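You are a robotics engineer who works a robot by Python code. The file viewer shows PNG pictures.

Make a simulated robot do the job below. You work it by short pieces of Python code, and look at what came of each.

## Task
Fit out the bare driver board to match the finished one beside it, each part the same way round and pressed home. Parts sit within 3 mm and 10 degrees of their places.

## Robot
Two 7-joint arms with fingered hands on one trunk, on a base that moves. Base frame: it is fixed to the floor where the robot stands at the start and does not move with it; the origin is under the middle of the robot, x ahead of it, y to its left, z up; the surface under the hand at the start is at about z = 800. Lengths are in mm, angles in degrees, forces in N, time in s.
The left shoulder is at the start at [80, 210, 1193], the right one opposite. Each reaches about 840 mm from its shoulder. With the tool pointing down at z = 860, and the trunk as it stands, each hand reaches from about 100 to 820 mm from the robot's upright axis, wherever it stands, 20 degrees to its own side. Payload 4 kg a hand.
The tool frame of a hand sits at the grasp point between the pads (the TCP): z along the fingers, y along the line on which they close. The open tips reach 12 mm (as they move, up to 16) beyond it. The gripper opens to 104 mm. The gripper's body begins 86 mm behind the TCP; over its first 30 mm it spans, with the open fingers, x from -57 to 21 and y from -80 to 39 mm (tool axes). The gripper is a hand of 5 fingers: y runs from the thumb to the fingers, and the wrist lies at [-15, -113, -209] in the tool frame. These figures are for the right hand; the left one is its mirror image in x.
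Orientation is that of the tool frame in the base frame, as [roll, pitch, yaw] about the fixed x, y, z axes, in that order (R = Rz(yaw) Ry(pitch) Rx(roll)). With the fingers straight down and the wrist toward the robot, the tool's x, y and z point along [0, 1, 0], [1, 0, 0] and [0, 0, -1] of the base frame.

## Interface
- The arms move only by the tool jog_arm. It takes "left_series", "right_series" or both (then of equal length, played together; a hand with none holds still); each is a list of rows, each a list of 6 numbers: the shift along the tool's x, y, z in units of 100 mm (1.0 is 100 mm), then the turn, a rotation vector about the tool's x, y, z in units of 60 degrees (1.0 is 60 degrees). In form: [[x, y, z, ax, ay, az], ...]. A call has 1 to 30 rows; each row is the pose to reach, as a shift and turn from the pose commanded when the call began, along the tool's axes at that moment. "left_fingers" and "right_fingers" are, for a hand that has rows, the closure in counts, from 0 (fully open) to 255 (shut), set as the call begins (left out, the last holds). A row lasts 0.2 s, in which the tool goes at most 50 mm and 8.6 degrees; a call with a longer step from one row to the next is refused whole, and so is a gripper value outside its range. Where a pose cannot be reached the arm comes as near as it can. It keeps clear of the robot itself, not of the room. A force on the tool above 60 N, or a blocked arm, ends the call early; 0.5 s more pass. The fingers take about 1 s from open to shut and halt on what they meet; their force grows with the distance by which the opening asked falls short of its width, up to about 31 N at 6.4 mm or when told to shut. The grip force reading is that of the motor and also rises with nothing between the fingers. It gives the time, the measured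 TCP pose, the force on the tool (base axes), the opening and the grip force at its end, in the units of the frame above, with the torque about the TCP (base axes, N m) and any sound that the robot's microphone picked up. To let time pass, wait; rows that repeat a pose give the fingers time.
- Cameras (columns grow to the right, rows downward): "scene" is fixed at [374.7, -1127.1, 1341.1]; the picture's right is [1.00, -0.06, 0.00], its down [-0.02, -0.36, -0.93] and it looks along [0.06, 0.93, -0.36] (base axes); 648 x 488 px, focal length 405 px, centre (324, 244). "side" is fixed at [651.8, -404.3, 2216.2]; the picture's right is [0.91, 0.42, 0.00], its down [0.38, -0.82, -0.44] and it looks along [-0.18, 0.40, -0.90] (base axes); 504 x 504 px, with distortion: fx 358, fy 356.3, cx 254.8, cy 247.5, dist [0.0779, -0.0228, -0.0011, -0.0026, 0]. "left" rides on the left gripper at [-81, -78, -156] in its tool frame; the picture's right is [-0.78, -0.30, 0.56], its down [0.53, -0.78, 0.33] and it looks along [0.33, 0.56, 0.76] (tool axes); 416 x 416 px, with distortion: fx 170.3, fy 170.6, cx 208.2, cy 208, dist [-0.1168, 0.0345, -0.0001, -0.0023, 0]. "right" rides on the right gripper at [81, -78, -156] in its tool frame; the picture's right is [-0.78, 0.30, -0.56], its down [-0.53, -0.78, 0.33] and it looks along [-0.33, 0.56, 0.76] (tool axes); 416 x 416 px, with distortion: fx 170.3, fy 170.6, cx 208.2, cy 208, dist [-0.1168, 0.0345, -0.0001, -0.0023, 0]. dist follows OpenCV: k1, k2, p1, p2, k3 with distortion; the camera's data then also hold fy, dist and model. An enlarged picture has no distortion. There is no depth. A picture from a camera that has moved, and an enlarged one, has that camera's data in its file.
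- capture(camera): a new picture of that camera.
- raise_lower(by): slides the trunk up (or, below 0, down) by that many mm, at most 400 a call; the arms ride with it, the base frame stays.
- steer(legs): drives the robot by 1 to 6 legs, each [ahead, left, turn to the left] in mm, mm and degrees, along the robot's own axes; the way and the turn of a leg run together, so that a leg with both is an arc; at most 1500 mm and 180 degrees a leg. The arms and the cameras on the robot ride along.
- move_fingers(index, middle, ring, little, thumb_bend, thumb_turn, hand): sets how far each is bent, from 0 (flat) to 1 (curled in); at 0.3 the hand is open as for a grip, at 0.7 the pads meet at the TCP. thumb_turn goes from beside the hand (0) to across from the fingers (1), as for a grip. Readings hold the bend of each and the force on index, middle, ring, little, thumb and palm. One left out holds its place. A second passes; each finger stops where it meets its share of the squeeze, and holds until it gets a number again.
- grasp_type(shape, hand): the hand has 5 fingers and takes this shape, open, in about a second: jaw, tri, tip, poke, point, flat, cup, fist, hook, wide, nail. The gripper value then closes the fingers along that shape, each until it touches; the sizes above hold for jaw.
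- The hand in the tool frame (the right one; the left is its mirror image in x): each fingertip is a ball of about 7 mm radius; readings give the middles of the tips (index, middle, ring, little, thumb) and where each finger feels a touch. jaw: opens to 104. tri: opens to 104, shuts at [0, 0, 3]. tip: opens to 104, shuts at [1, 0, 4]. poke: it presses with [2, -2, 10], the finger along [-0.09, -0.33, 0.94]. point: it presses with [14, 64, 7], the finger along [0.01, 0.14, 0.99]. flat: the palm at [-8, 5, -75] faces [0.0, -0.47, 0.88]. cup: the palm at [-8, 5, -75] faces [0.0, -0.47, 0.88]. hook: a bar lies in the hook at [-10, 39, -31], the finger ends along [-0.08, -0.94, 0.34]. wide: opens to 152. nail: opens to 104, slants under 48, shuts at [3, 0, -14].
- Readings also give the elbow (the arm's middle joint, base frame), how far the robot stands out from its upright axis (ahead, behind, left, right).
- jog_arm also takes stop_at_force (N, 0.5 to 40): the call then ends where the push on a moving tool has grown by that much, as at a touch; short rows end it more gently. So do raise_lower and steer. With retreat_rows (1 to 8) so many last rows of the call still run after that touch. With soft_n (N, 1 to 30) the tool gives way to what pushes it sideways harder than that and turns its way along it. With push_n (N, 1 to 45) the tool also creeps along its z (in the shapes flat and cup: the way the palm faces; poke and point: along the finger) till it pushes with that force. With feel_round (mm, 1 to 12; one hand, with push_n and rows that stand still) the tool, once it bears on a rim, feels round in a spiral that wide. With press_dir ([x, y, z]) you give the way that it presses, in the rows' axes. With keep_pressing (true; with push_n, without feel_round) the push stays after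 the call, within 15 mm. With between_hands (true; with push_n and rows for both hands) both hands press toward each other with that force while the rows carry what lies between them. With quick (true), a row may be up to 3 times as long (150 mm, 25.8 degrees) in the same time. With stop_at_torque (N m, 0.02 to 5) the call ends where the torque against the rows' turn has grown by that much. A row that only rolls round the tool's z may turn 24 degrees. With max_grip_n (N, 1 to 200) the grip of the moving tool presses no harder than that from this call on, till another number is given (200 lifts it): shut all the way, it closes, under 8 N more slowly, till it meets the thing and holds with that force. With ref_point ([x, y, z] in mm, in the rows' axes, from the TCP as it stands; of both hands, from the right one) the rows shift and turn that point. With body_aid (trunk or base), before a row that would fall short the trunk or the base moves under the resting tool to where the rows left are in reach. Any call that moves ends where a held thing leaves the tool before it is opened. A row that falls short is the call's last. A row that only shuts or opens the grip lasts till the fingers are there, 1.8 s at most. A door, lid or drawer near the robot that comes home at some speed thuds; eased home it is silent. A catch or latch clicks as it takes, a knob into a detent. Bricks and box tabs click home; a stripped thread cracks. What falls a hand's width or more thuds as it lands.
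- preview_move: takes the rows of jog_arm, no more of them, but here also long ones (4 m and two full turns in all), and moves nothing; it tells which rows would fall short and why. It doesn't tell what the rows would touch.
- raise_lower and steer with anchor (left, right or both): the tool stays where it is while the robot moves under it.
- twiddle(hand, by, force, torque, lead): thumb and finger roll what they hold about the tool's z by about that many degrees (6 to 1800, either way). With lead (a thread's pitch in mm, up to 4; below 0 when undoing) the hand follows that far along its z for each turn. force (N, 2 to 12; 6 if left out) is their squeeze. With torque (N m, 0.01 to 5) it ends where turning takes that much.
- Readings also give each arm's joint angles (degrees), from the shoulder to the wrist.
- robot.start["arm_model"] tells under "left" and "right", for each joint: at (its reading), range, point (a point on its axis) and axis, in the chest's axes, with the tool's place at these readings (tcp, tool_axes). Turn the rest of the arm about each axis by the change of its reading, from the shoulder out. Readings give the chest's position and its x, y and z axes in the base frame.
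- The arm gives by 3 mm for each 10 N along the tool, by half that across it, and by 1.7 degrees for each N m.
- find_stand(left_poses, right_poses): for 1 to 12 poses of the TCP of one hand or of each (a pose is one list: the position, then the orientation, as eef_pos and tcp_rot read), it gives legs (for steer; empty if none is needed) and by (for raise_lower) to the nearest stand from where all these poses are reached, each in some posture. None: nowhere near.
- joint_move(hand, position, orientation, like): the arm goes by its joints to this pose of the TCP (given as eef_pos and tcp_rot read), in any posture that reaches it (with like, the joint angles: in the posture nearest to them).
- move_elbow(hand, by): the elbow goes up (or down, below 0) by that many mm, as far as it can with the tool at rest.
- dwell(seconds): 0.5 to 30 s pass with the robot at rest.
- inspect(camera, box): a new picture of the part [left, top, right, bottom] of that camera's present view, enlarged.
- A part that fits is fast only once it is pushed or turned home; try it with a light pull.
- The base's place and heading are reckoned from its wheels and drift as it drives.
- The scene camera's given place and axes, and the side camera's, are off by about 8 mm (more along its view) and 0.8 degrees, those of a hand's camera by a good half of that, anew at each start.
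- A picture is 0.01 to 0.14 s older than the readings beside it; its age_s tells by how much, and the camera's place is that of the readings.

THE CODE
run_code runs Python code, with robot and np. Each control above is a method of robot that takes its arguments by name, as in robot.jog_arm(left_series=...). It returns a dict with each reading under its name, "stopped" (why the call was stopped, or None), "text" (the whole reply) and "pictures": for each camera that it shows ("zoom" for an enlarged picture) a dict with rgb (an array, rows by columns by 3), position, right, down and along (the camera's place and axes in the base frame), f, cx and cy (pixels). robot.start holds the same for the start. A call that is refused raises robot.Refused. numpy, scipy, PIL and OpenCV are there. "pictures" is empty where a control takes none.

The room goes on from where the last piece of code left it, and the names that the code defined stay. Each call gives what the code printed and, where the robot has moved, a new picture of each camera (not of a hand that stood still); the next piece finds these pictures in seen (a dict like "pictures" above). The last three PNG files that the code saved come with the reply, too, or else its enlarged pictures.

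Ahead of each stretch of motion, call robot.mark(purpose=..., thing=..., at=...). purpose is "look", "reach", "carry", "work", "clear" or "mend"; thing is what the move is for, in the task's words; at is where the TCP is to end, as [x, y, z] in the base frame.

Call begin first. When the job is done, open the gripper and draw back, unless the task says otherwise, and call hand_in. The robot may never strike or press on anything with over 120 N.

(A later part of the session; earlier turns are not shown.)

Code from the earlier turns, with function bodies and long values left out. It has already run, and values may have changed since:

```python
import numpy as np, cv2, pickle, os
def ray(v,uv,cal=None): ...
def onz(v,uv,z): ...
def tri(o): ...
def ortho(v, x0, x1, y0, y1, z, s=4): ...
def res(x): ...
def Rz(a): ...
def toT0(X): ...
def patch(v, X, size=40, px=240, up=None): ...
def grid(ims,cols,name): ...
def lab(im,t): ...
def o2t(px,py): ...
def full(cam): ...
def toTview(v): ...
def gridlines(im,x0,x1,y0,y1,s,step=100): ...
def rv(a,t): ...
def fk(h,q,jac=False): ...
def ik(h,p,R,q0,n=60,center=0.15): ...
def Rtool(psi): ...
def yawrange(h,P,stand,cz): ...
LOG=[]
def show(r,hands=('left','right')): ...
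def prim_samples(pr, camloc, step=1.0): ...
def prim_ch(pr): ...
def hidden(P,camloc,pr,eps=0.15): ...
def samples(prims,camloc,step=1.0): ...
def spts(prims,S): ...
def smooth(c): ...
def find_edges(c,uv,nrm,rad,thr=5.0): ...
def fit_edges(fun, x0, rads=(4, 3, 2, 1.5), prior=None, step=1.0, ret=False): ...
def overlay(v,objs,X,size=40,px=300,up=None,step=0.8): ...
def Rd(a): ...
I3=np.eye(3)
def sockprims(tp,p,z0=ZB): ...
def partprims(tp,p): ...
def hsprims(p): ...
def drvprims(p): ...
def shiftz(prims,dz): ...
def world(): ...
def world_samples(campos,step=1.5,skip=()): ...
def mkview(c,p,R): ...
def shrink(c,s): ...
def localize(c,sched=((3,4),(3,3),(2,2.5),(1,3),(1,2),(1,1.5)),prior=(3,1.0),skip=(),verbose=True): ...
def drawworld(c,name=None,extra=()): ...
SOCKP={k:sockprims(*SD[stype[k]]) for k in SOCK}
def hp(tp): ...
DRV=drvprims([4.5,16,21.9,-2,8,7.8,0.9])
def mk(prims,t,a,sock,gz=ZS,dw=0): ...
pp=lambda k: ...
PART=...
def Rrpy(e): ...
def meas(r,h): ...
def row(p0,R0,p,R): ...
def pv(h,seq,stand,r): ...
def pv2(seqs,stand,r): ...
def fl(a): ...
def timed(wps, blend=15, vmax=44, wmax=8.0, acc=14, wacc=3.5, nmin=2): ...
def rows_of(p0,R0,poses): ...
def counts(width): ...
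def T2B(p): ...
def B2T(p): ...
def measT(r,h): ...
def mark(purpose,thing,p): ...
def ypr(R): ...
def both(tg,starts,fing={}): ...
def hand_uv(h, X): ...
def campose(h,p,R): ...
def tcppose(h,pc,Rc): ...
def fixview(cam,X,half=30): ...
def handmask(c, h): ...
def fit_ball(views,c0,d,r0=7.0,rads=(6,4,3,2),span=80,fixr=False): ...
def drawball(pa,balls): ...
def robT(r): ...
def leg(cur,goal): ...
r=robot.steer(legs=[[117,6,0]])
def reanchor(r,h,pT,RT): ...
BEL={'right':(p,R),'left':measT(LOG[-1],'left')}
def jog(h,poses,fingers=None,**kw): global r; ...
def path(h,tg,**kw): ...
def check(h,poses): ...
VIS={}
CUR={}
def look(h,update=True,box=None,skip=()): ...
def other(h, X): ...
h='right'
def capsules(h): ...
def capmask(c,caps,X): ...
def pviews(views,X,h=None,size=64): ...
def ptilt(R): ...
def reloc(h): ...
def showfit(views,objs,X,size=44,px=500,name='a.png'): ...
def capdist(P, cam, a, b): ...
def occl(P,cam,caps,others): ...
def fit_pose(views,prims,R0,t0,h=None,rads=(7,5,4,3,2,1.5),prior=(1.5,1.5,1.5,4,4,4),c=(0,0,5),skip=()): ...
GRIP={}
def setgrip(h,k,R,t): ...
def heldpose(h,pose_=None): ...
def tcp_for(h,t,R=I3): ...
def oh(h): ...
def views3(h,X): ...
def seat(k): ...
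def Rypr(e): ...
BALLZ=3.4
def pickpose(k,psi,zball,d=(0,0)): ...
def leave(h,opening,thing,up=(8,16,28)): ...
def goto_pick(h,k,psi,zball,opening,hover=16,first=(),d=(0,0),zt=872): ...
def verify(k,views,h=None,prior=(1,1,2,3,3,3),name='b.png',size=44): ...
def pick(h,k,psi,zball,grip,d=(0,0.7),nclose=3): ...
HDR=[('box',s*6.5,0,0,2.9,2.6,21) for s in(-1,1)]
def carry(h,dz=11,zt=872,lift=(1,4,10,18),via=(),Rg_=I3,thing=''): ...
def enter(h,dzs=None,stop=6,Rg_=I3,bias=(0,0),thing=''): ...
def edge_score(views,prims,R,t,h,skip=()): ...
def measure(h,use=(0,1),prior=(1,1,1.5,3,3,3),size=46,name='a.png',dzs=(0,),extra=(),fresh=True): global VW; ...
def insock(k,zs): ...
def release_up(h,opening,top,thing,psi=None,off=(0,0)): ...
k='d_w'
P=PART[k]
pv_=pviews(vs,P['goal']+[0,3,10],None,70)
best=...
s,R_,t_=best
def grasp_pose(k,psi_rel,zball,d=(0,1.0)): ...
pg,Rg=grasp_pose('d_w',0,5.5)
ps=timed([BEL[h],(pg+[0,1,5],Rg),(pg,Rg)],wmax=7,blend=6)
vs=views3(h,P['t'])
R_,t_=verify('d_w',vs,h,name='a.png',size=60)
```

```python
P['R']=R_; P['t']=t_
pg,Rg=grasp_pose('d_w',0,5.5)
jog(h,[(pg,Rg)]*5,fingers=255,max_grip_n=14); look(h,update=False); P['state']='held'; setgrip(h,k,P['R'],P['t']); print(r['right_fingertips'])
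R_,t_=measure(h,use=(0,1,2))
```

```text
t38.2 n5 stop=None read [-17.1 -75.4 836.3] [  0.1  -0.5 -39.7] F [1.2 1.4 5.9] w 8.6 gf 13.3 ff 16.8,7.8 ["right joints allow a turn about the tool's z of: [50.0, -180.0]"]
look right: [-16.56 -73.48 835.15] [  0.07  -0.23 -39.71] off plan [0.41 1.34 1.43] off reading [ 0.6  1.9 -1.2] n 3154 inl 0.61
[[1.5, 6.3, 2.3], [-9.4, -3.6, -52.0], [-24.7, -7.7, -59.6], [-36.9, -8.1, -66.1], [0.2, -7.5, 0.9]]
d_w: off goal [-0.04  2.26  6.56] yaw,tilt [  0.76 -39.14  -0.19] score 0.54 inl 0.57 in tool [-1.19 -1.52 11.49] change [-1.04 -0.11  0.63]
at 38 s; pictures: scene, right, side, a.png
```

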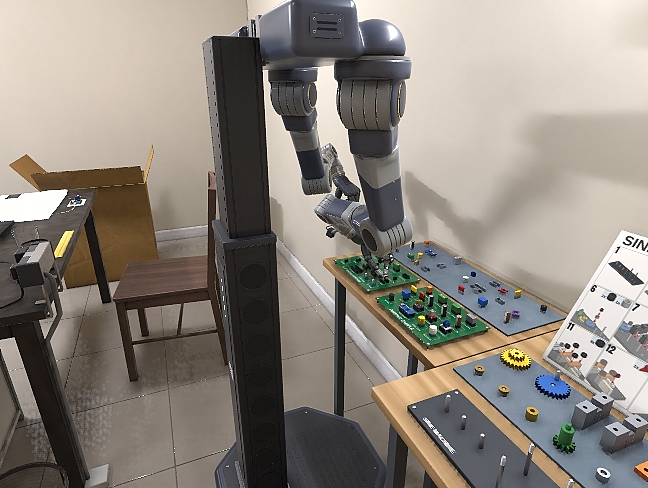

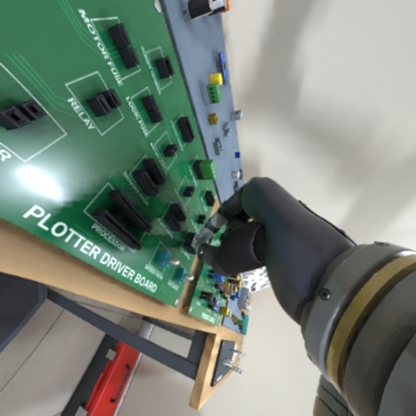

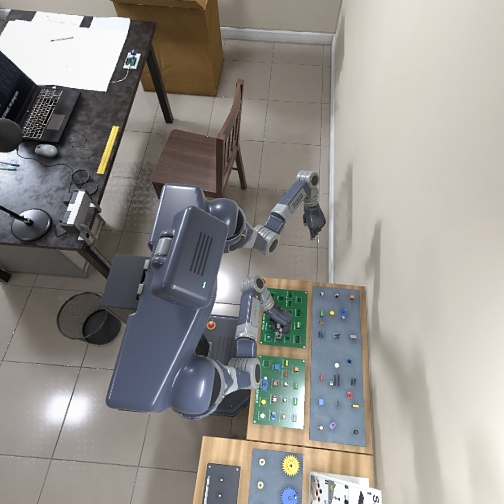

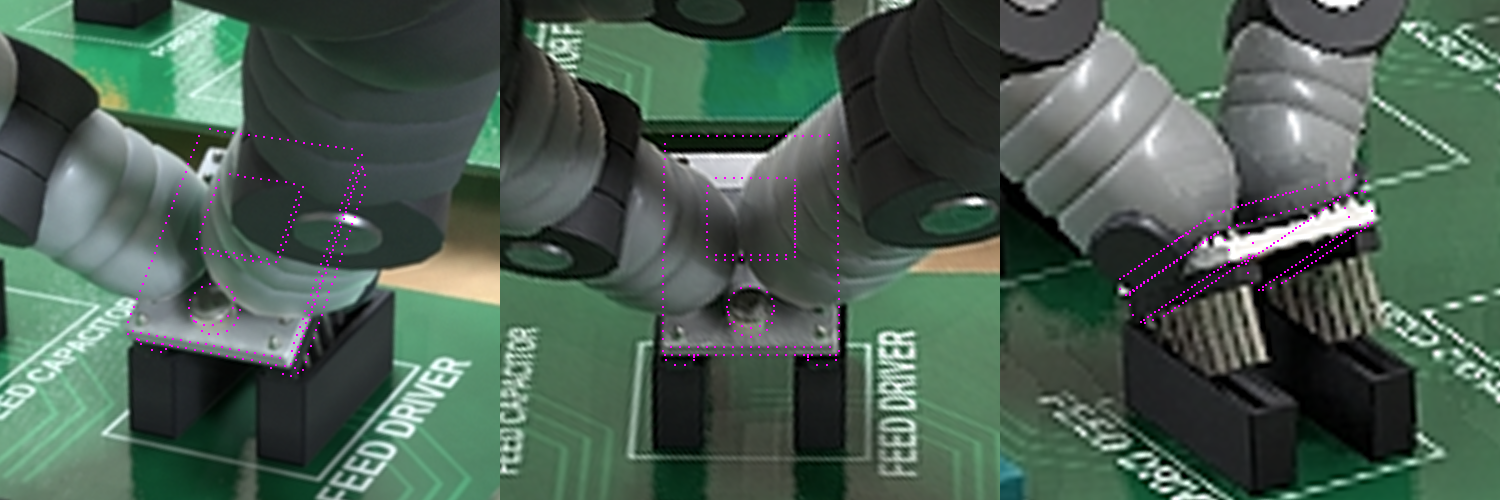

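```python
def search(k,views,h,angs,dws,dzs,axis=(1,0,0),prims=None,dus=(0,)):
    P=PART[k]; prims=prims or P.get('full',P['prims']); st=P['state']; P['state']='held'
    pv_=pviews(views,P['goal']+[0,0,6],None,70); res=[]
    for ang in angs:
      for du in dus:
        for dw in dws:
          for dz in dzs:
            R,t,inl,sd=fit_pose(pv_,prims,rv(axis,np.radians(ang)),P['goal']+[du,dw,dz],h,prior=(.7,1.5,1.5,5,2,2),rads=(5,3,2,1.5)); res.append((edge_score(pv_,prims,R,t,h),R,t))
    res.sort(key=lambda a:-a[0]); P['state']=st
    for s,R,t in res[:3]: print(round(s,2),(t-P['goal']).round(2),ptilt(R).round(1))
    s,R,t=res[0]; showfit(views,[(prims,R,t)],t,44,500); return R,t
R_,t_=search('d_w',VW,h,(-20,-27,-34),(1,2.5),(4,5,6))
```

```text
0.75 [-0.05  2.54  5.16] [  0.8 -30.2  -0. ]
0.75 [-0.05  2.55  5.16] [  0.9 -30.2  -0. ]
0.74 [-0.02  2.55  5.15] [  0.9 -30.1  -0.1]
at 38 s; pictures: a.png
```

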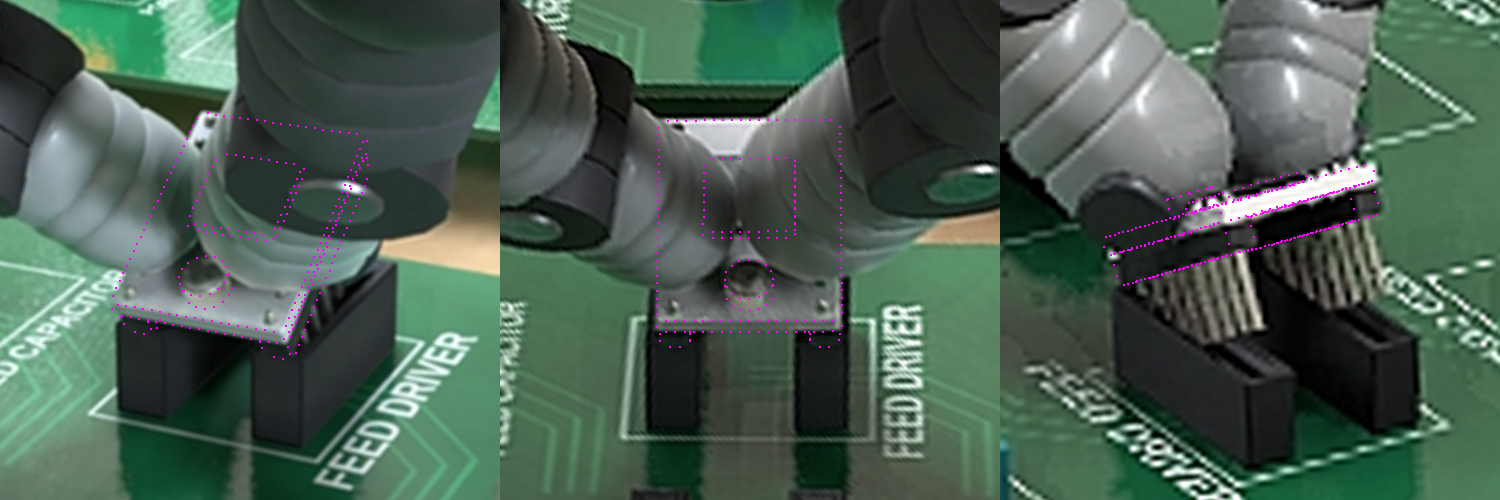

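```python
piv=P['goal']+[0,0,-1.5]; p,R=BEL[h]; ps=[]
for a in(3,8,14,20,26,31,35,38):
    Q=rv([1,0,0],np.radians(a)); Q2=rv([1,0,0],np.radians(a*39.7/38)); ps.append((piv+Q@(p-piv)+[0,0,0.5*a/38],Q2@R))
print(ps[-1][0].round(1),ypr(ps[-1][1]).round(1)); check(h,ps)
mark('mend','white feed driver',ps[-1][0]); jog(h,ps,stop_at_force=12); look(h,update=False); print(r['right_fingertips'])
VW=views3(h,P['goal']+[0,0,6]); R_,t_=search('d_w',VW,h,(-14,-6,2,10),(-1,1),(4.5,6))
```

```text
[-17.  -85.8 836.7] [ 0.1 -0.2 -0.2]
t40.4 n8 stop=None read [-17.4 -84.4 840.3] [ 0.4 -0.6 -0.1] F [-0.8  2.7  4.3] w 7.2 gf 13.9 ff 10.4,9.8 ["right joints allow a turn about the tool's z of: [50.0, -270.0]"]
look right: [-17.25 -83.06 839.4 ] [ 0.39 -0.47 -0.06] off plan [-0.28  2.76  2.65] off reading [ 0.2  1.3 -0.9] n 2239 inl 0.70
[[2.2, 6.8, 2.8], [-7.7, -1.9, -58.8], [-25.1, -4.1, -65.0], [-36.7, -5.8, -69.2], [0.2, -7.5, 0.9]]
0.67 [-0.11 -0.44  5.36] [-0.1 -7.1 -0.2]
0.58 [-0.48 -0.36  6.09] [ -2.1 -10.7  -0. ]
0.58 [-0.08 -0.51  6.17] [  0.3 -11.6  -0.2]
at 40 s; pictures: scene, right, side, a.png
```

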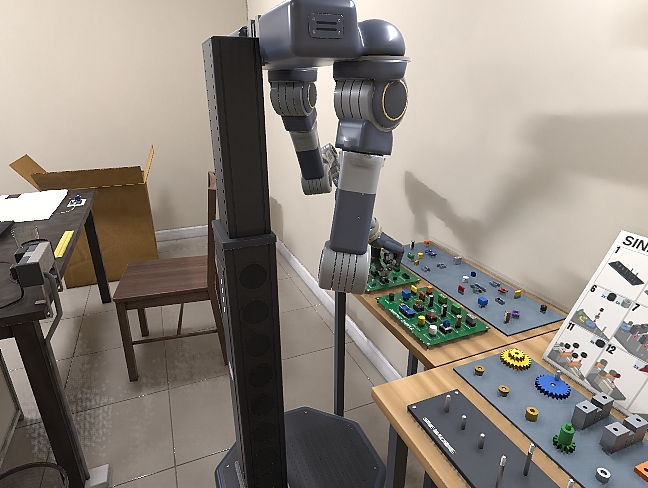

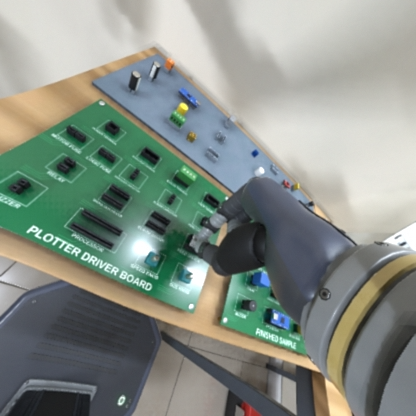

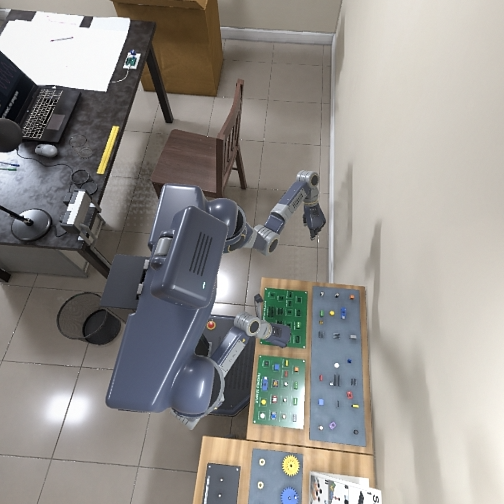

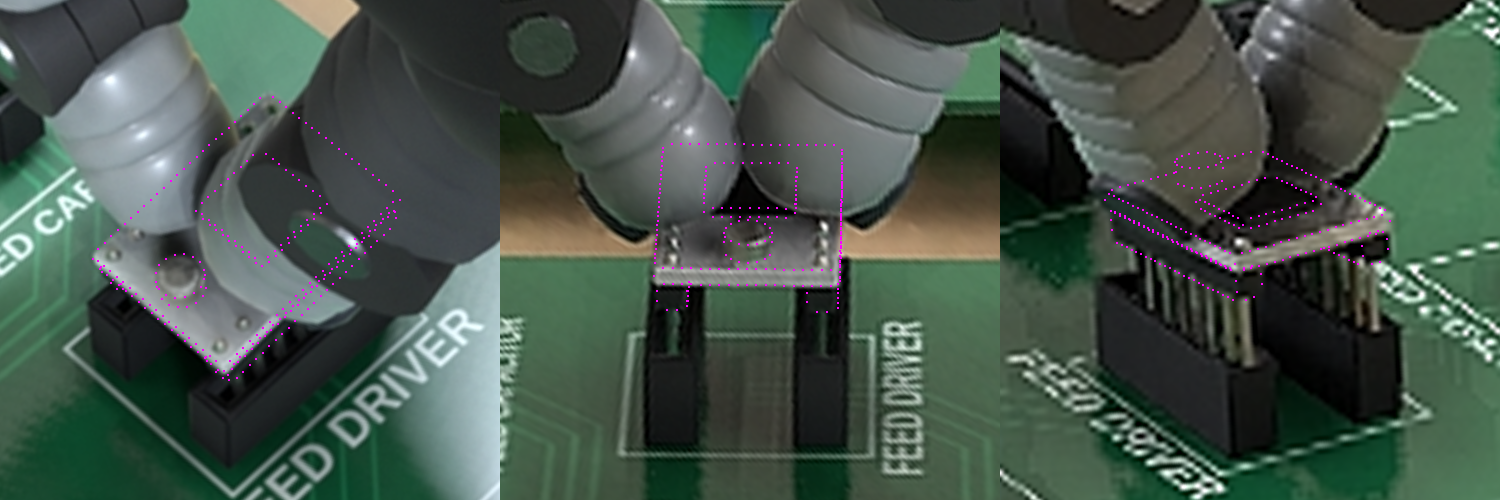

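```python
p,R=BEL[h]
ps=[(p+[-0.2,-d,0],R) for d in(1.5,3,4.2)]
jog(h,ps,stop_at_force=8); look(h,update=False); print(r['right_fingertips'])
VW=views3(h,P['goal']+[0,0,6]); R_,t_=search('d_w',VW,h,(-10,-4,2,8),(-1,0.5),(4.5,6))
```

```text
t41.3 n3 stop=None read [-17.6 -87.  840.6] [ 0.5 -0.7  0.4] F [0.4 8.9 4.9] w 7.2 gf 14.1 ff 18.4,10.1 ["right joints allow a turn about the tool's z of: [50.0, -270.0]"]
look right: [-16.83 -84.87 840.37] [ 0.58 -0.69  0.4 ] off plan [0.33 5.16 3.62] off reading [ 0.7  2.1 -0.2] n 2286 inl 0.71
[[2.2, 6.8, 2.8], [-7.7, -1.9, -58.8], [-25.1, -4.1, -65.0], [-36.7, -5.8, -69.2], [0.7, -8.0, 1.2]]
0.63 [-0.11 -1.14  6.45] [-0.6 -1.1  0.2]
0.61 [ 0.01 -0.32  6.35] [-0.2  0.7  0.3]
0.54 [ 0.31 -2.02  5.59] [-1.3 -6.6  0.1]
at 41 s; pictures: scene, side, a.png
```

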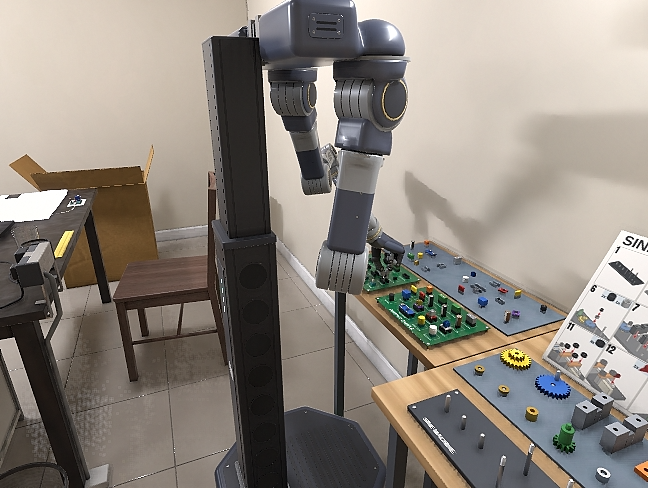

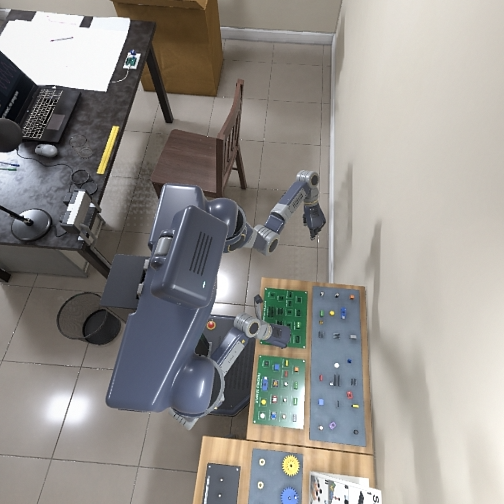

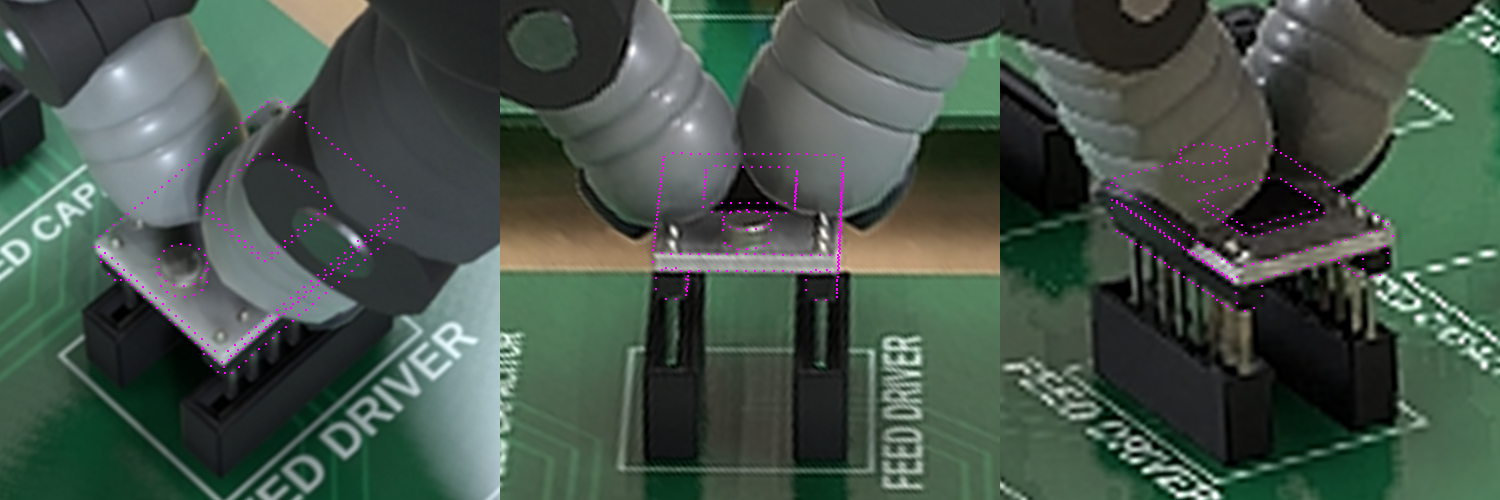

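```python
p,R=BEL[h]; bc=np.array([1.4,-0.6,2.0]); c0=p+R@bc; print(c0.round(1))
c1=np.array([c0[0]-0.4,-85.0,c0[2]]); ps=[]
for f in(0.15,0.4,0.65,0.85,1):
    Rn=rv([1,0,0],np.radians(18*f))@R; ps.append((c0+(c1-c0)*min(1,f*1.3)-Rn@bc,Rn))
check(h,ps); jog(h,ps,stop_at_force=12); look(h,update=False); print(r['right_fingertips'],(VIS[h][0]+VIS[h][1]@bc).round(1))
VW=views3(h,P['goal']+[0,0,6]); R_,t_=search('d_w',VW,h,(-10,-4,2,8),(-1,0.5),(4.5,6))
```

```text
[-17.8 -88.6 834.7]
t42.8 n5 stop=None read [-17.3 -88.7 838.9] [ 0.1 -0.6 17.7] F [ 2.2 -2.2  2.7] w 7.2 gf 13.8 ff 10.4,14.3 ["right joints allow a turn about the tool's z of: [110.0, -120.0]"]
look right: [-17.04 -86.68 838.95] [ 0.09 -0.58 17.83] off plan [0.53 0.26 2.74] off reading [0.3 2.1 0.1] n 2515 inl 0.72
[[2.2, 6.8, 2.8], [-7.7, -1.9, -58.8], [-25.1, -4.1, -65.0], [-36.7, -5.8, -69.2], [0.4, -6.6, 1.5]] [-17.6 -84.7 837.5]
0.72 [-0.13 -0.21  5.4 ] [0.1 2.3 1.4]
0.72 [-0.13 -0.21  5.4 ] [0.1 2.3 1.4]
0.72 [-0.13 -0.21  5.4 ] [0.1 2.2 1.3]
at 43 s; pictures: scene, right, side, a.png
```

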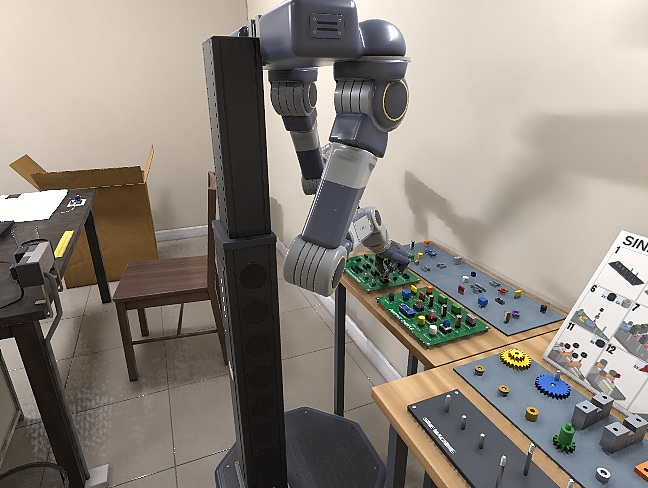

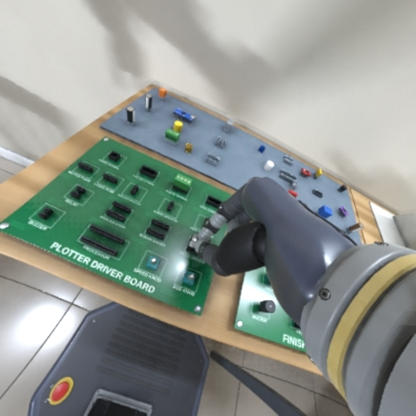

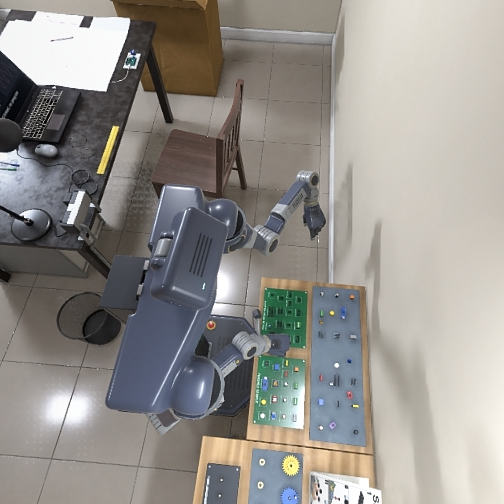

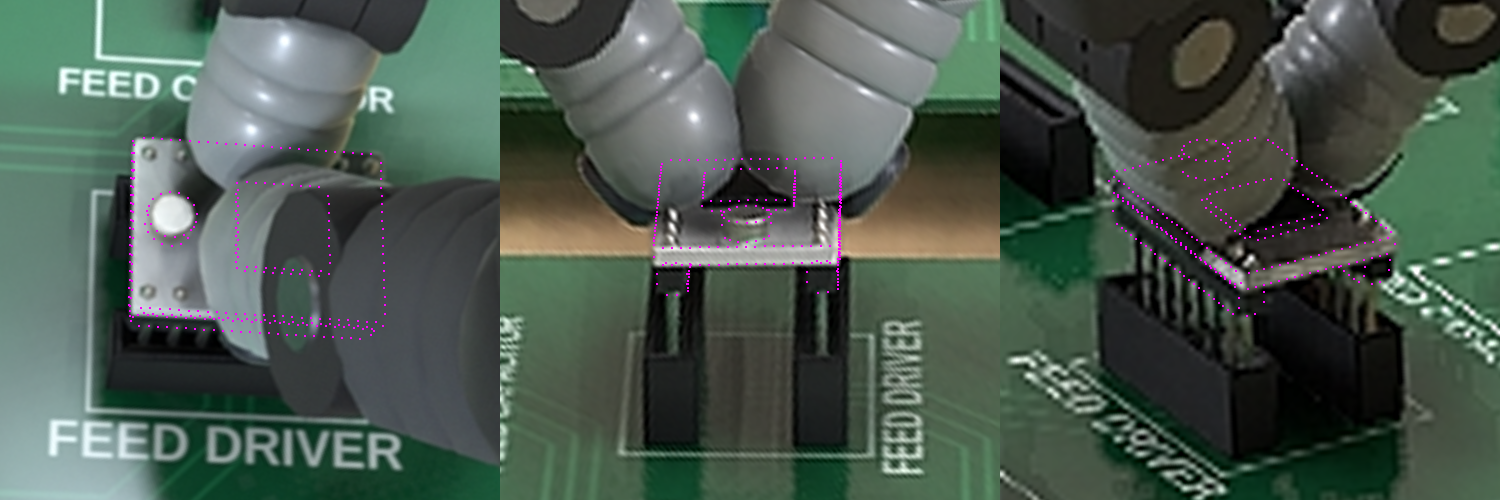

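```python
p,R=BEL[h]; mark('work','white feed driver',p-[0,0,4])
jog(h,[(p,R)]*7,push_n=22,press_dir=fl(R.T@[0,0,-1])); look(h,update=False); print(r['right_fingertips'],(VIS[h][0]+VIS[h][1]@bc).round(1))
VW=views3(h,P['goal']+[0,0,6]); R_,t_=search('d_w',VW,h,(-4,2,8),(0,),(0,1.5,3))
```

```text
t44.4 n7 stop=None read [-17.1 -87.7 833.6] [ 0.2 -0.9 18. ] F [-1.4 -3.9 22.3] w 7.3 gf 14.1 ff 14.8,33.9 ["right joints allow a turn about the tool's z of: [110.0, -70.0]", 'heard: snap']
look right: [-16.89 -85.93 832.87] [ 0.24 -0.96 18.15] off plan [ 0.68  1.02 -3.34] off reading [ 0.2  1.7 -0.7] n 2447 inl 0.71
[[2.2, 6.8, 2.8], [-7.7, -1.9, -58.8], [-25.1, -4.1, -65.0], [-36.7, -5.8, -69.2], [0.4, -6.6, 1.5]] [-17.5 -84.  831.4]
0.71 [-0.05  0.36 -0.6 ] [1.3 1.7 0. ]
0.65 [-0.08  0.09  0.2 ] [ 1.1 -3.1  0.1]
0.61 [-0.22 -0.08  0.82] [ 0.4 -6.3  0. ]
at 44 s; pictures: scene, right, side, a.png
```

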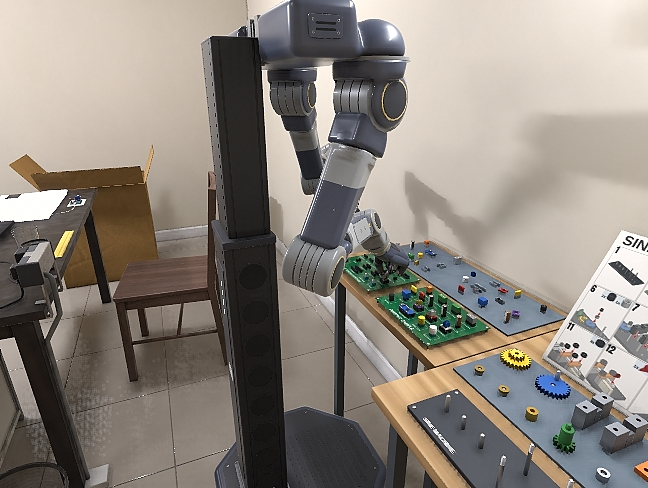

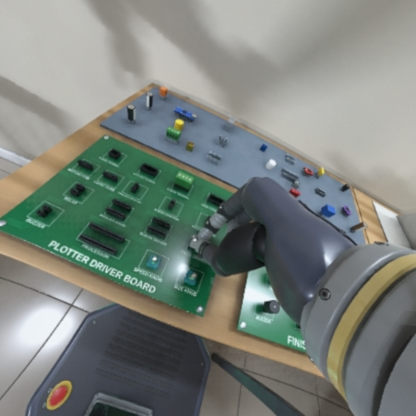

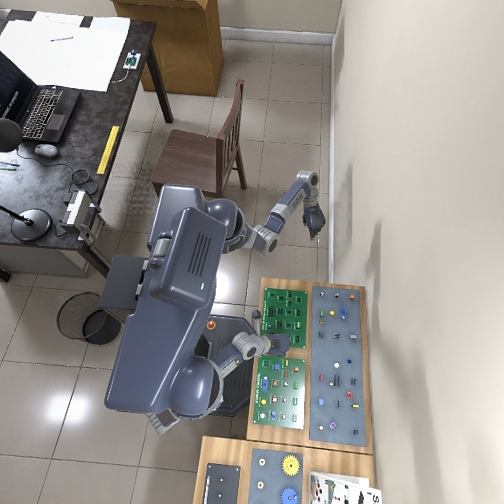

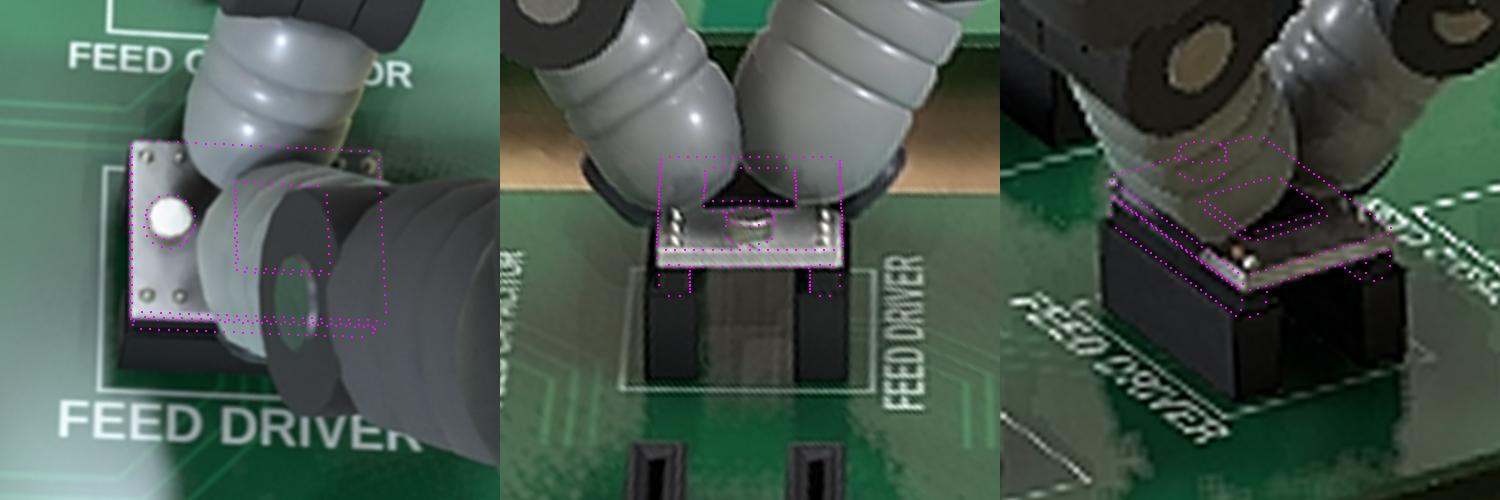

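```python
def unload(h,thing,extra=16,Rn=None):
    # after a press the command lies deeper than the tool: come straight up off the load
    F=np.linalg.norm(LOG[-1][h+'_force']); p,R=BEL[h]; BEL[h]=(np.r_[p[:2],VIS[h][0][2]-0.45*F],R); p=BEL[h][0]; top=0.45*F+extra
    n=max(2,int(np.ceil(top/11))); mark('clear',thing,p+[0,0,top])
    jog(h,[(p+[0,0,top*(i+1)/n],R) for i in range(n)])
seat('d_w'); unload(h,'white feed driver',extra=22)
p,R=measT(r,h); BEL[h]=(p,BEL[h][1])
ps=goto_pick(h,'hs_b',80,8.3,24,hover=17)
mark('reach','blue heat sink',ps[-1][0]); jog(h,ps,fingers=counts(23)); print(r['stands out'],robT(r)); look(h)
vl=reloc('left'); verify('d_w',[vl,fixview('side',PART['d_w']['t']),fixview('scene',PART['d_w']['t'])]);
verify('hs_b',[CUR[h],vl],h,name='a.png',size=50,prior=(1,1,.3,1,1,3))
```

```text
t45.7 n3 stop=stopped in row 3 (right hand): the held thing left the tool; the commanded pose is now the measured one read [-18.3 -88.6 852.6] [ 0.2 -0.3 17.7] F [-0.4  0.3 -0.1] w 0.0 gf 9.4 ff 0.0,0.0 ["right joints allow a turn about the tool's z of: [100.0, -120.0]", 'stopped in row 3 (right hand): the held thing left the tool; the commanded pose is now the measured one']
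t49.2 n15 stop=None read [ 250.3 -142.9  836.5] [79.9  0.2 -0.1] F [ 0.8 -0.4  0.5] w 21.5 gf 0.1 ff 0.0,0.0 ["right joints allow a turn about the tool's z of: [170.0, -30.0]"]
[611.0, 270.0, 646.0, 282.0] [-297.36241478 -115.59850124   -0.12627244]
look right: [ 250.87 -143.93  835.68] [79.97  0.31 -0.1 ] off plan [-0.33 -0.03  1.08] off reading [ 0.6 -1.  -0.8] n 1942 inl 0.62
d_w: moved [-0.03  0.67  0.17] yaw,tilt [ 0.6  -1.49 -0.02] inl 0.74 sd [0.03 0.05 0.04 0.23 0.43 0.26]
hs_b: moved [-0.17 -0.16  0.2 ] yaw,tilt [80.39 -0.55  1.94] inl 0.76 sd [0.04 0.04 0.06 0.42 0.3  0.28]
at 49 s; pictures: scene, right, side, b.png, a.png
```

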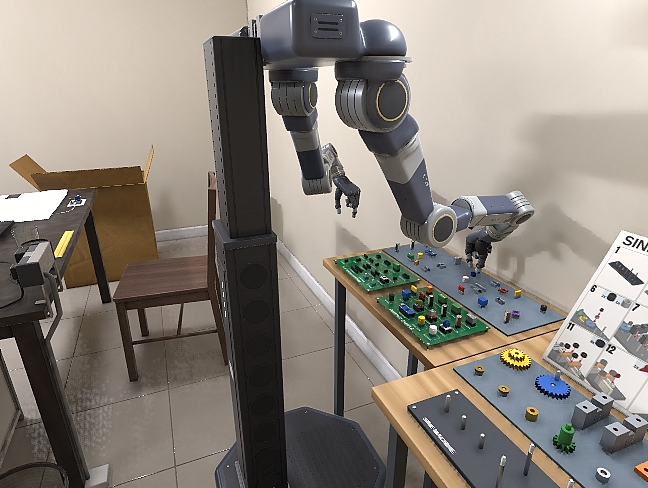

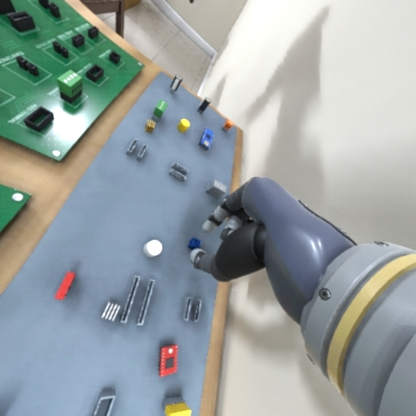

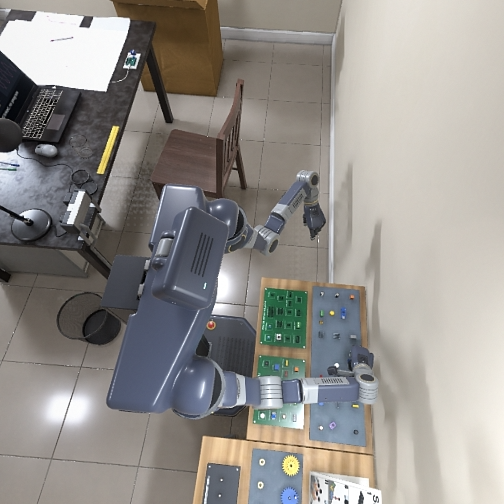

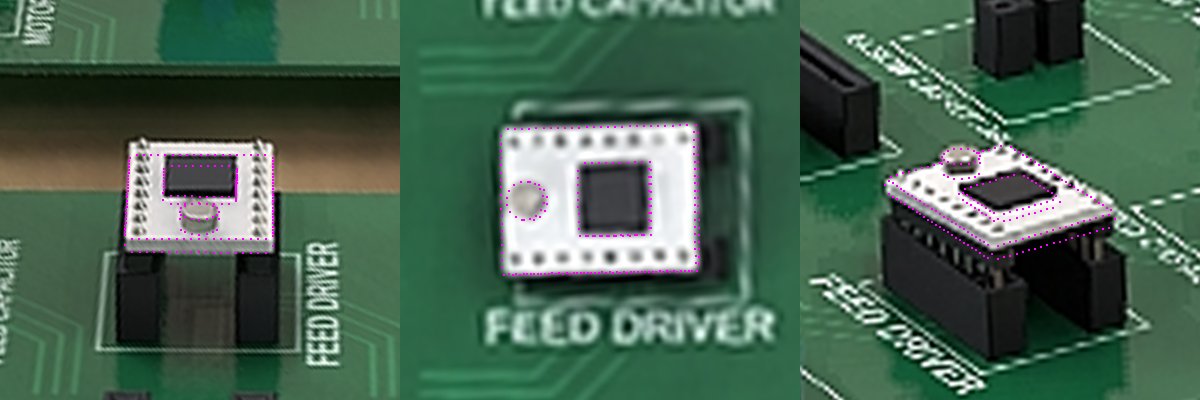

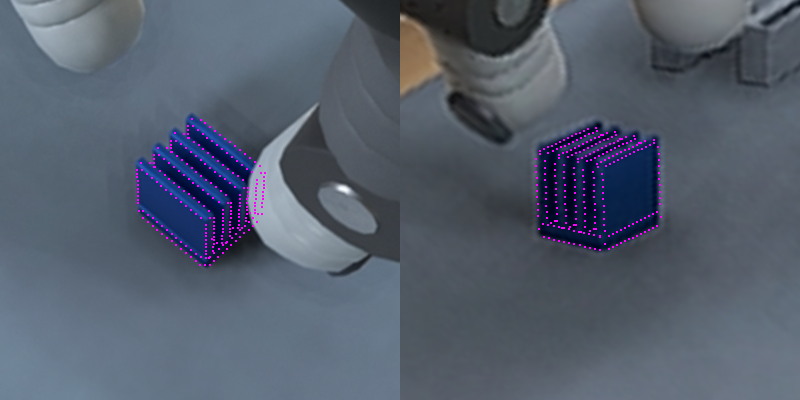

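```python
g=PART['d_w']['goal']; vs=[vl,fixview('scene',g),fixview('side',g)]
R_,t_=search('d_w',vs,None,(-8,-4,0,4),(0,1),(0,1,2))
sv=fixview('scene',g+[0,-270,0])
grid([patch(vs[1],g+[0,0,2],36,500),patch(sv,g+[0,-270,2],36,500),patch(vl,g+[0,0,2],36,500)],3,'b.png')
```

```text
0.84 [0.   0.19 0.86] [ 0.7 -5.6 -1. ]
0.84 [-0.    0.19  0.89] [ 0.7 -5.5 -1. ]
0.84 [0.   0.18 0.89] [ 0.7 -5.5 -1. ]
at 49 s; pictures: a.png, b.png
```

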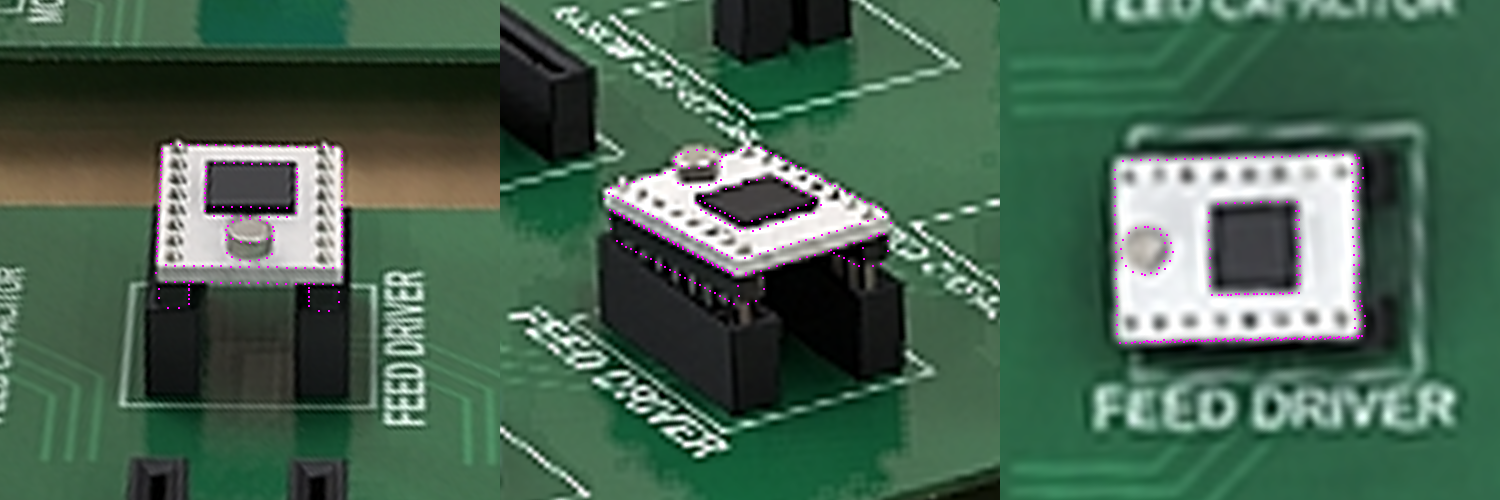

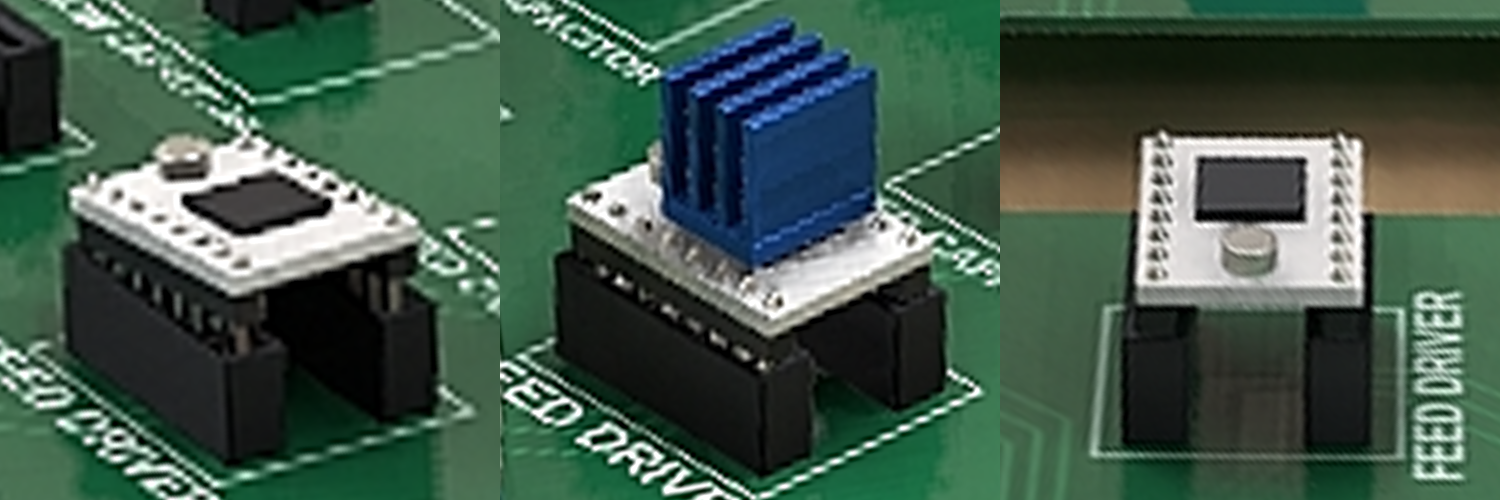

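```python
PART['d_w']['R']=R_; PART['d_w']['t']=t_
PART['hs_b']['t']+=[-0.1,-0.1,0]
mark('reach','blue heat sink',pickpose('hs_b',80.3,8.3)[0])
pick(h,'hs_b',80.3,8.3,16,d=(0,1.0),nclose=4); R_,t_=measure(h,use=(0,1,2),size=36)
```

```text
t50.2 n4 stop=None read [ 251.2 -142.8  818.5] [80.4 -0.2 -0.2] F [-0.6 -0.5  2.6] w 21.8 gf 0.1 ff 0.5,2.3 ["right joints allow a turn about the tool's z of: [160.0, -30.0]"]
look right: [ 251.88 -141.91  818.12] [80.46 -0.14 -0.22] off plan [0.61 1.11 0.52] off reading [ 0.7  0.9 -0.4] n 1638 inl 0.60
t51.5 n4 stop=None read [ 250.8 -141.3  819.7] [80.3 -0.2  0.1] F [0.2 0.  3.3] w 8.0 gf 16.4 ff 17.3,16.2 ["right joints allow a turn about the tool's z of: [160.0, -30.0]"]
look right: [ 251.75 -143.18  817.88] [80.44 -0.13  0.17] off plan [ 0.48 -0.17  0.28] off reading [ 0.9 -1.8 -1.8] n 1668 inl 0.59
[1.0, 9.9, 4.0] [0.1, -11.6, 3.4]
hs_b: off goal [269.09 -57.24 -19.33] yaw,tilt [83.46 -0.83  2.39] score 0.73 inl 0.74 in tool [ 0.6  -0.19 11.31] change [ 0.14  0.75 -0.66]
at 51 s; pictures: scene, right, side, a.png
```

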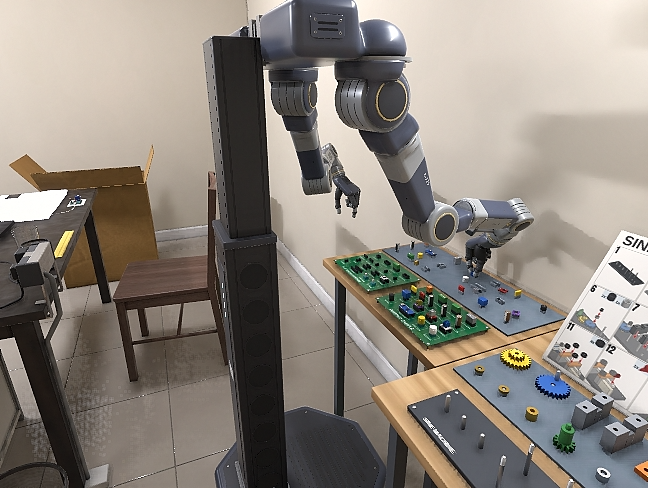

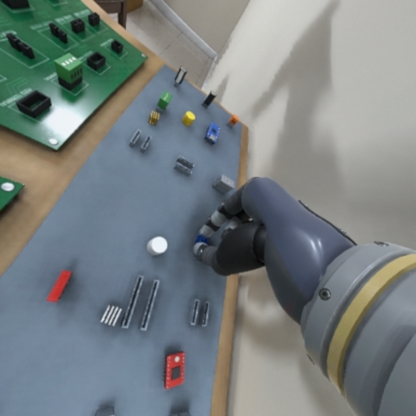

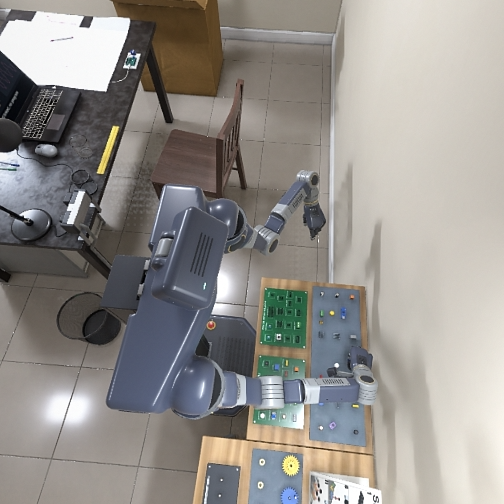

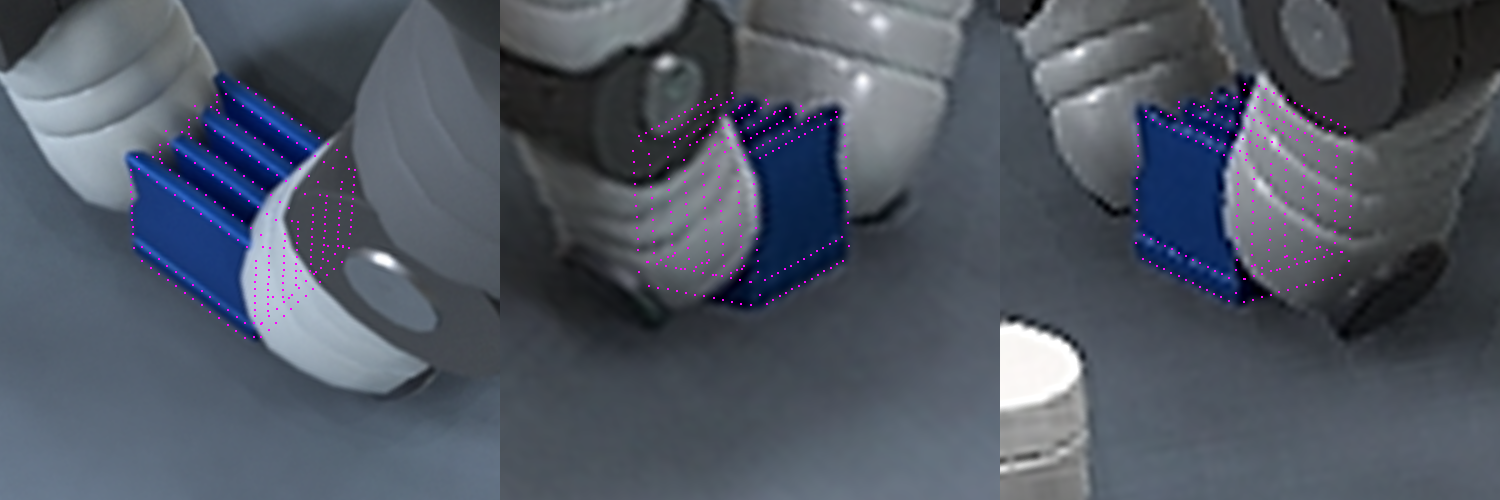

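```python
carry(h,dz=7,thing='blue heat sink'); R_,t_=measure(h,use=(0,1,2),size=40)
```

```text
t55.7 n19 stop=None read [-19.6 -86.6 841.7] [-2.9 -1.2 -1.9] F [-0.3  0.2  0.6] w 7.0 gf 16.9 ff 15.4,15.3 ["right joints allow a turn about the tool's z of: [50.0, -170.0]"]
look right: [-18.99 -84.66 842.13] [-2.81 -1.19 -1.71] off plan [-0.91  1.53 -2.1 ] off reading [0.6 1.9 0.4] n 2317 inl 0.71
hs_b: off goal [-0.63  2.04  4.55] yaw,tilt [ 0.22 -0.09  0.58] score 0.48 inl 0.72 in tool [ 1.07  0.08 11.66] change [0.47 0.27 0.34]
at 56 s; pictures: scene, right, side, a.png
```

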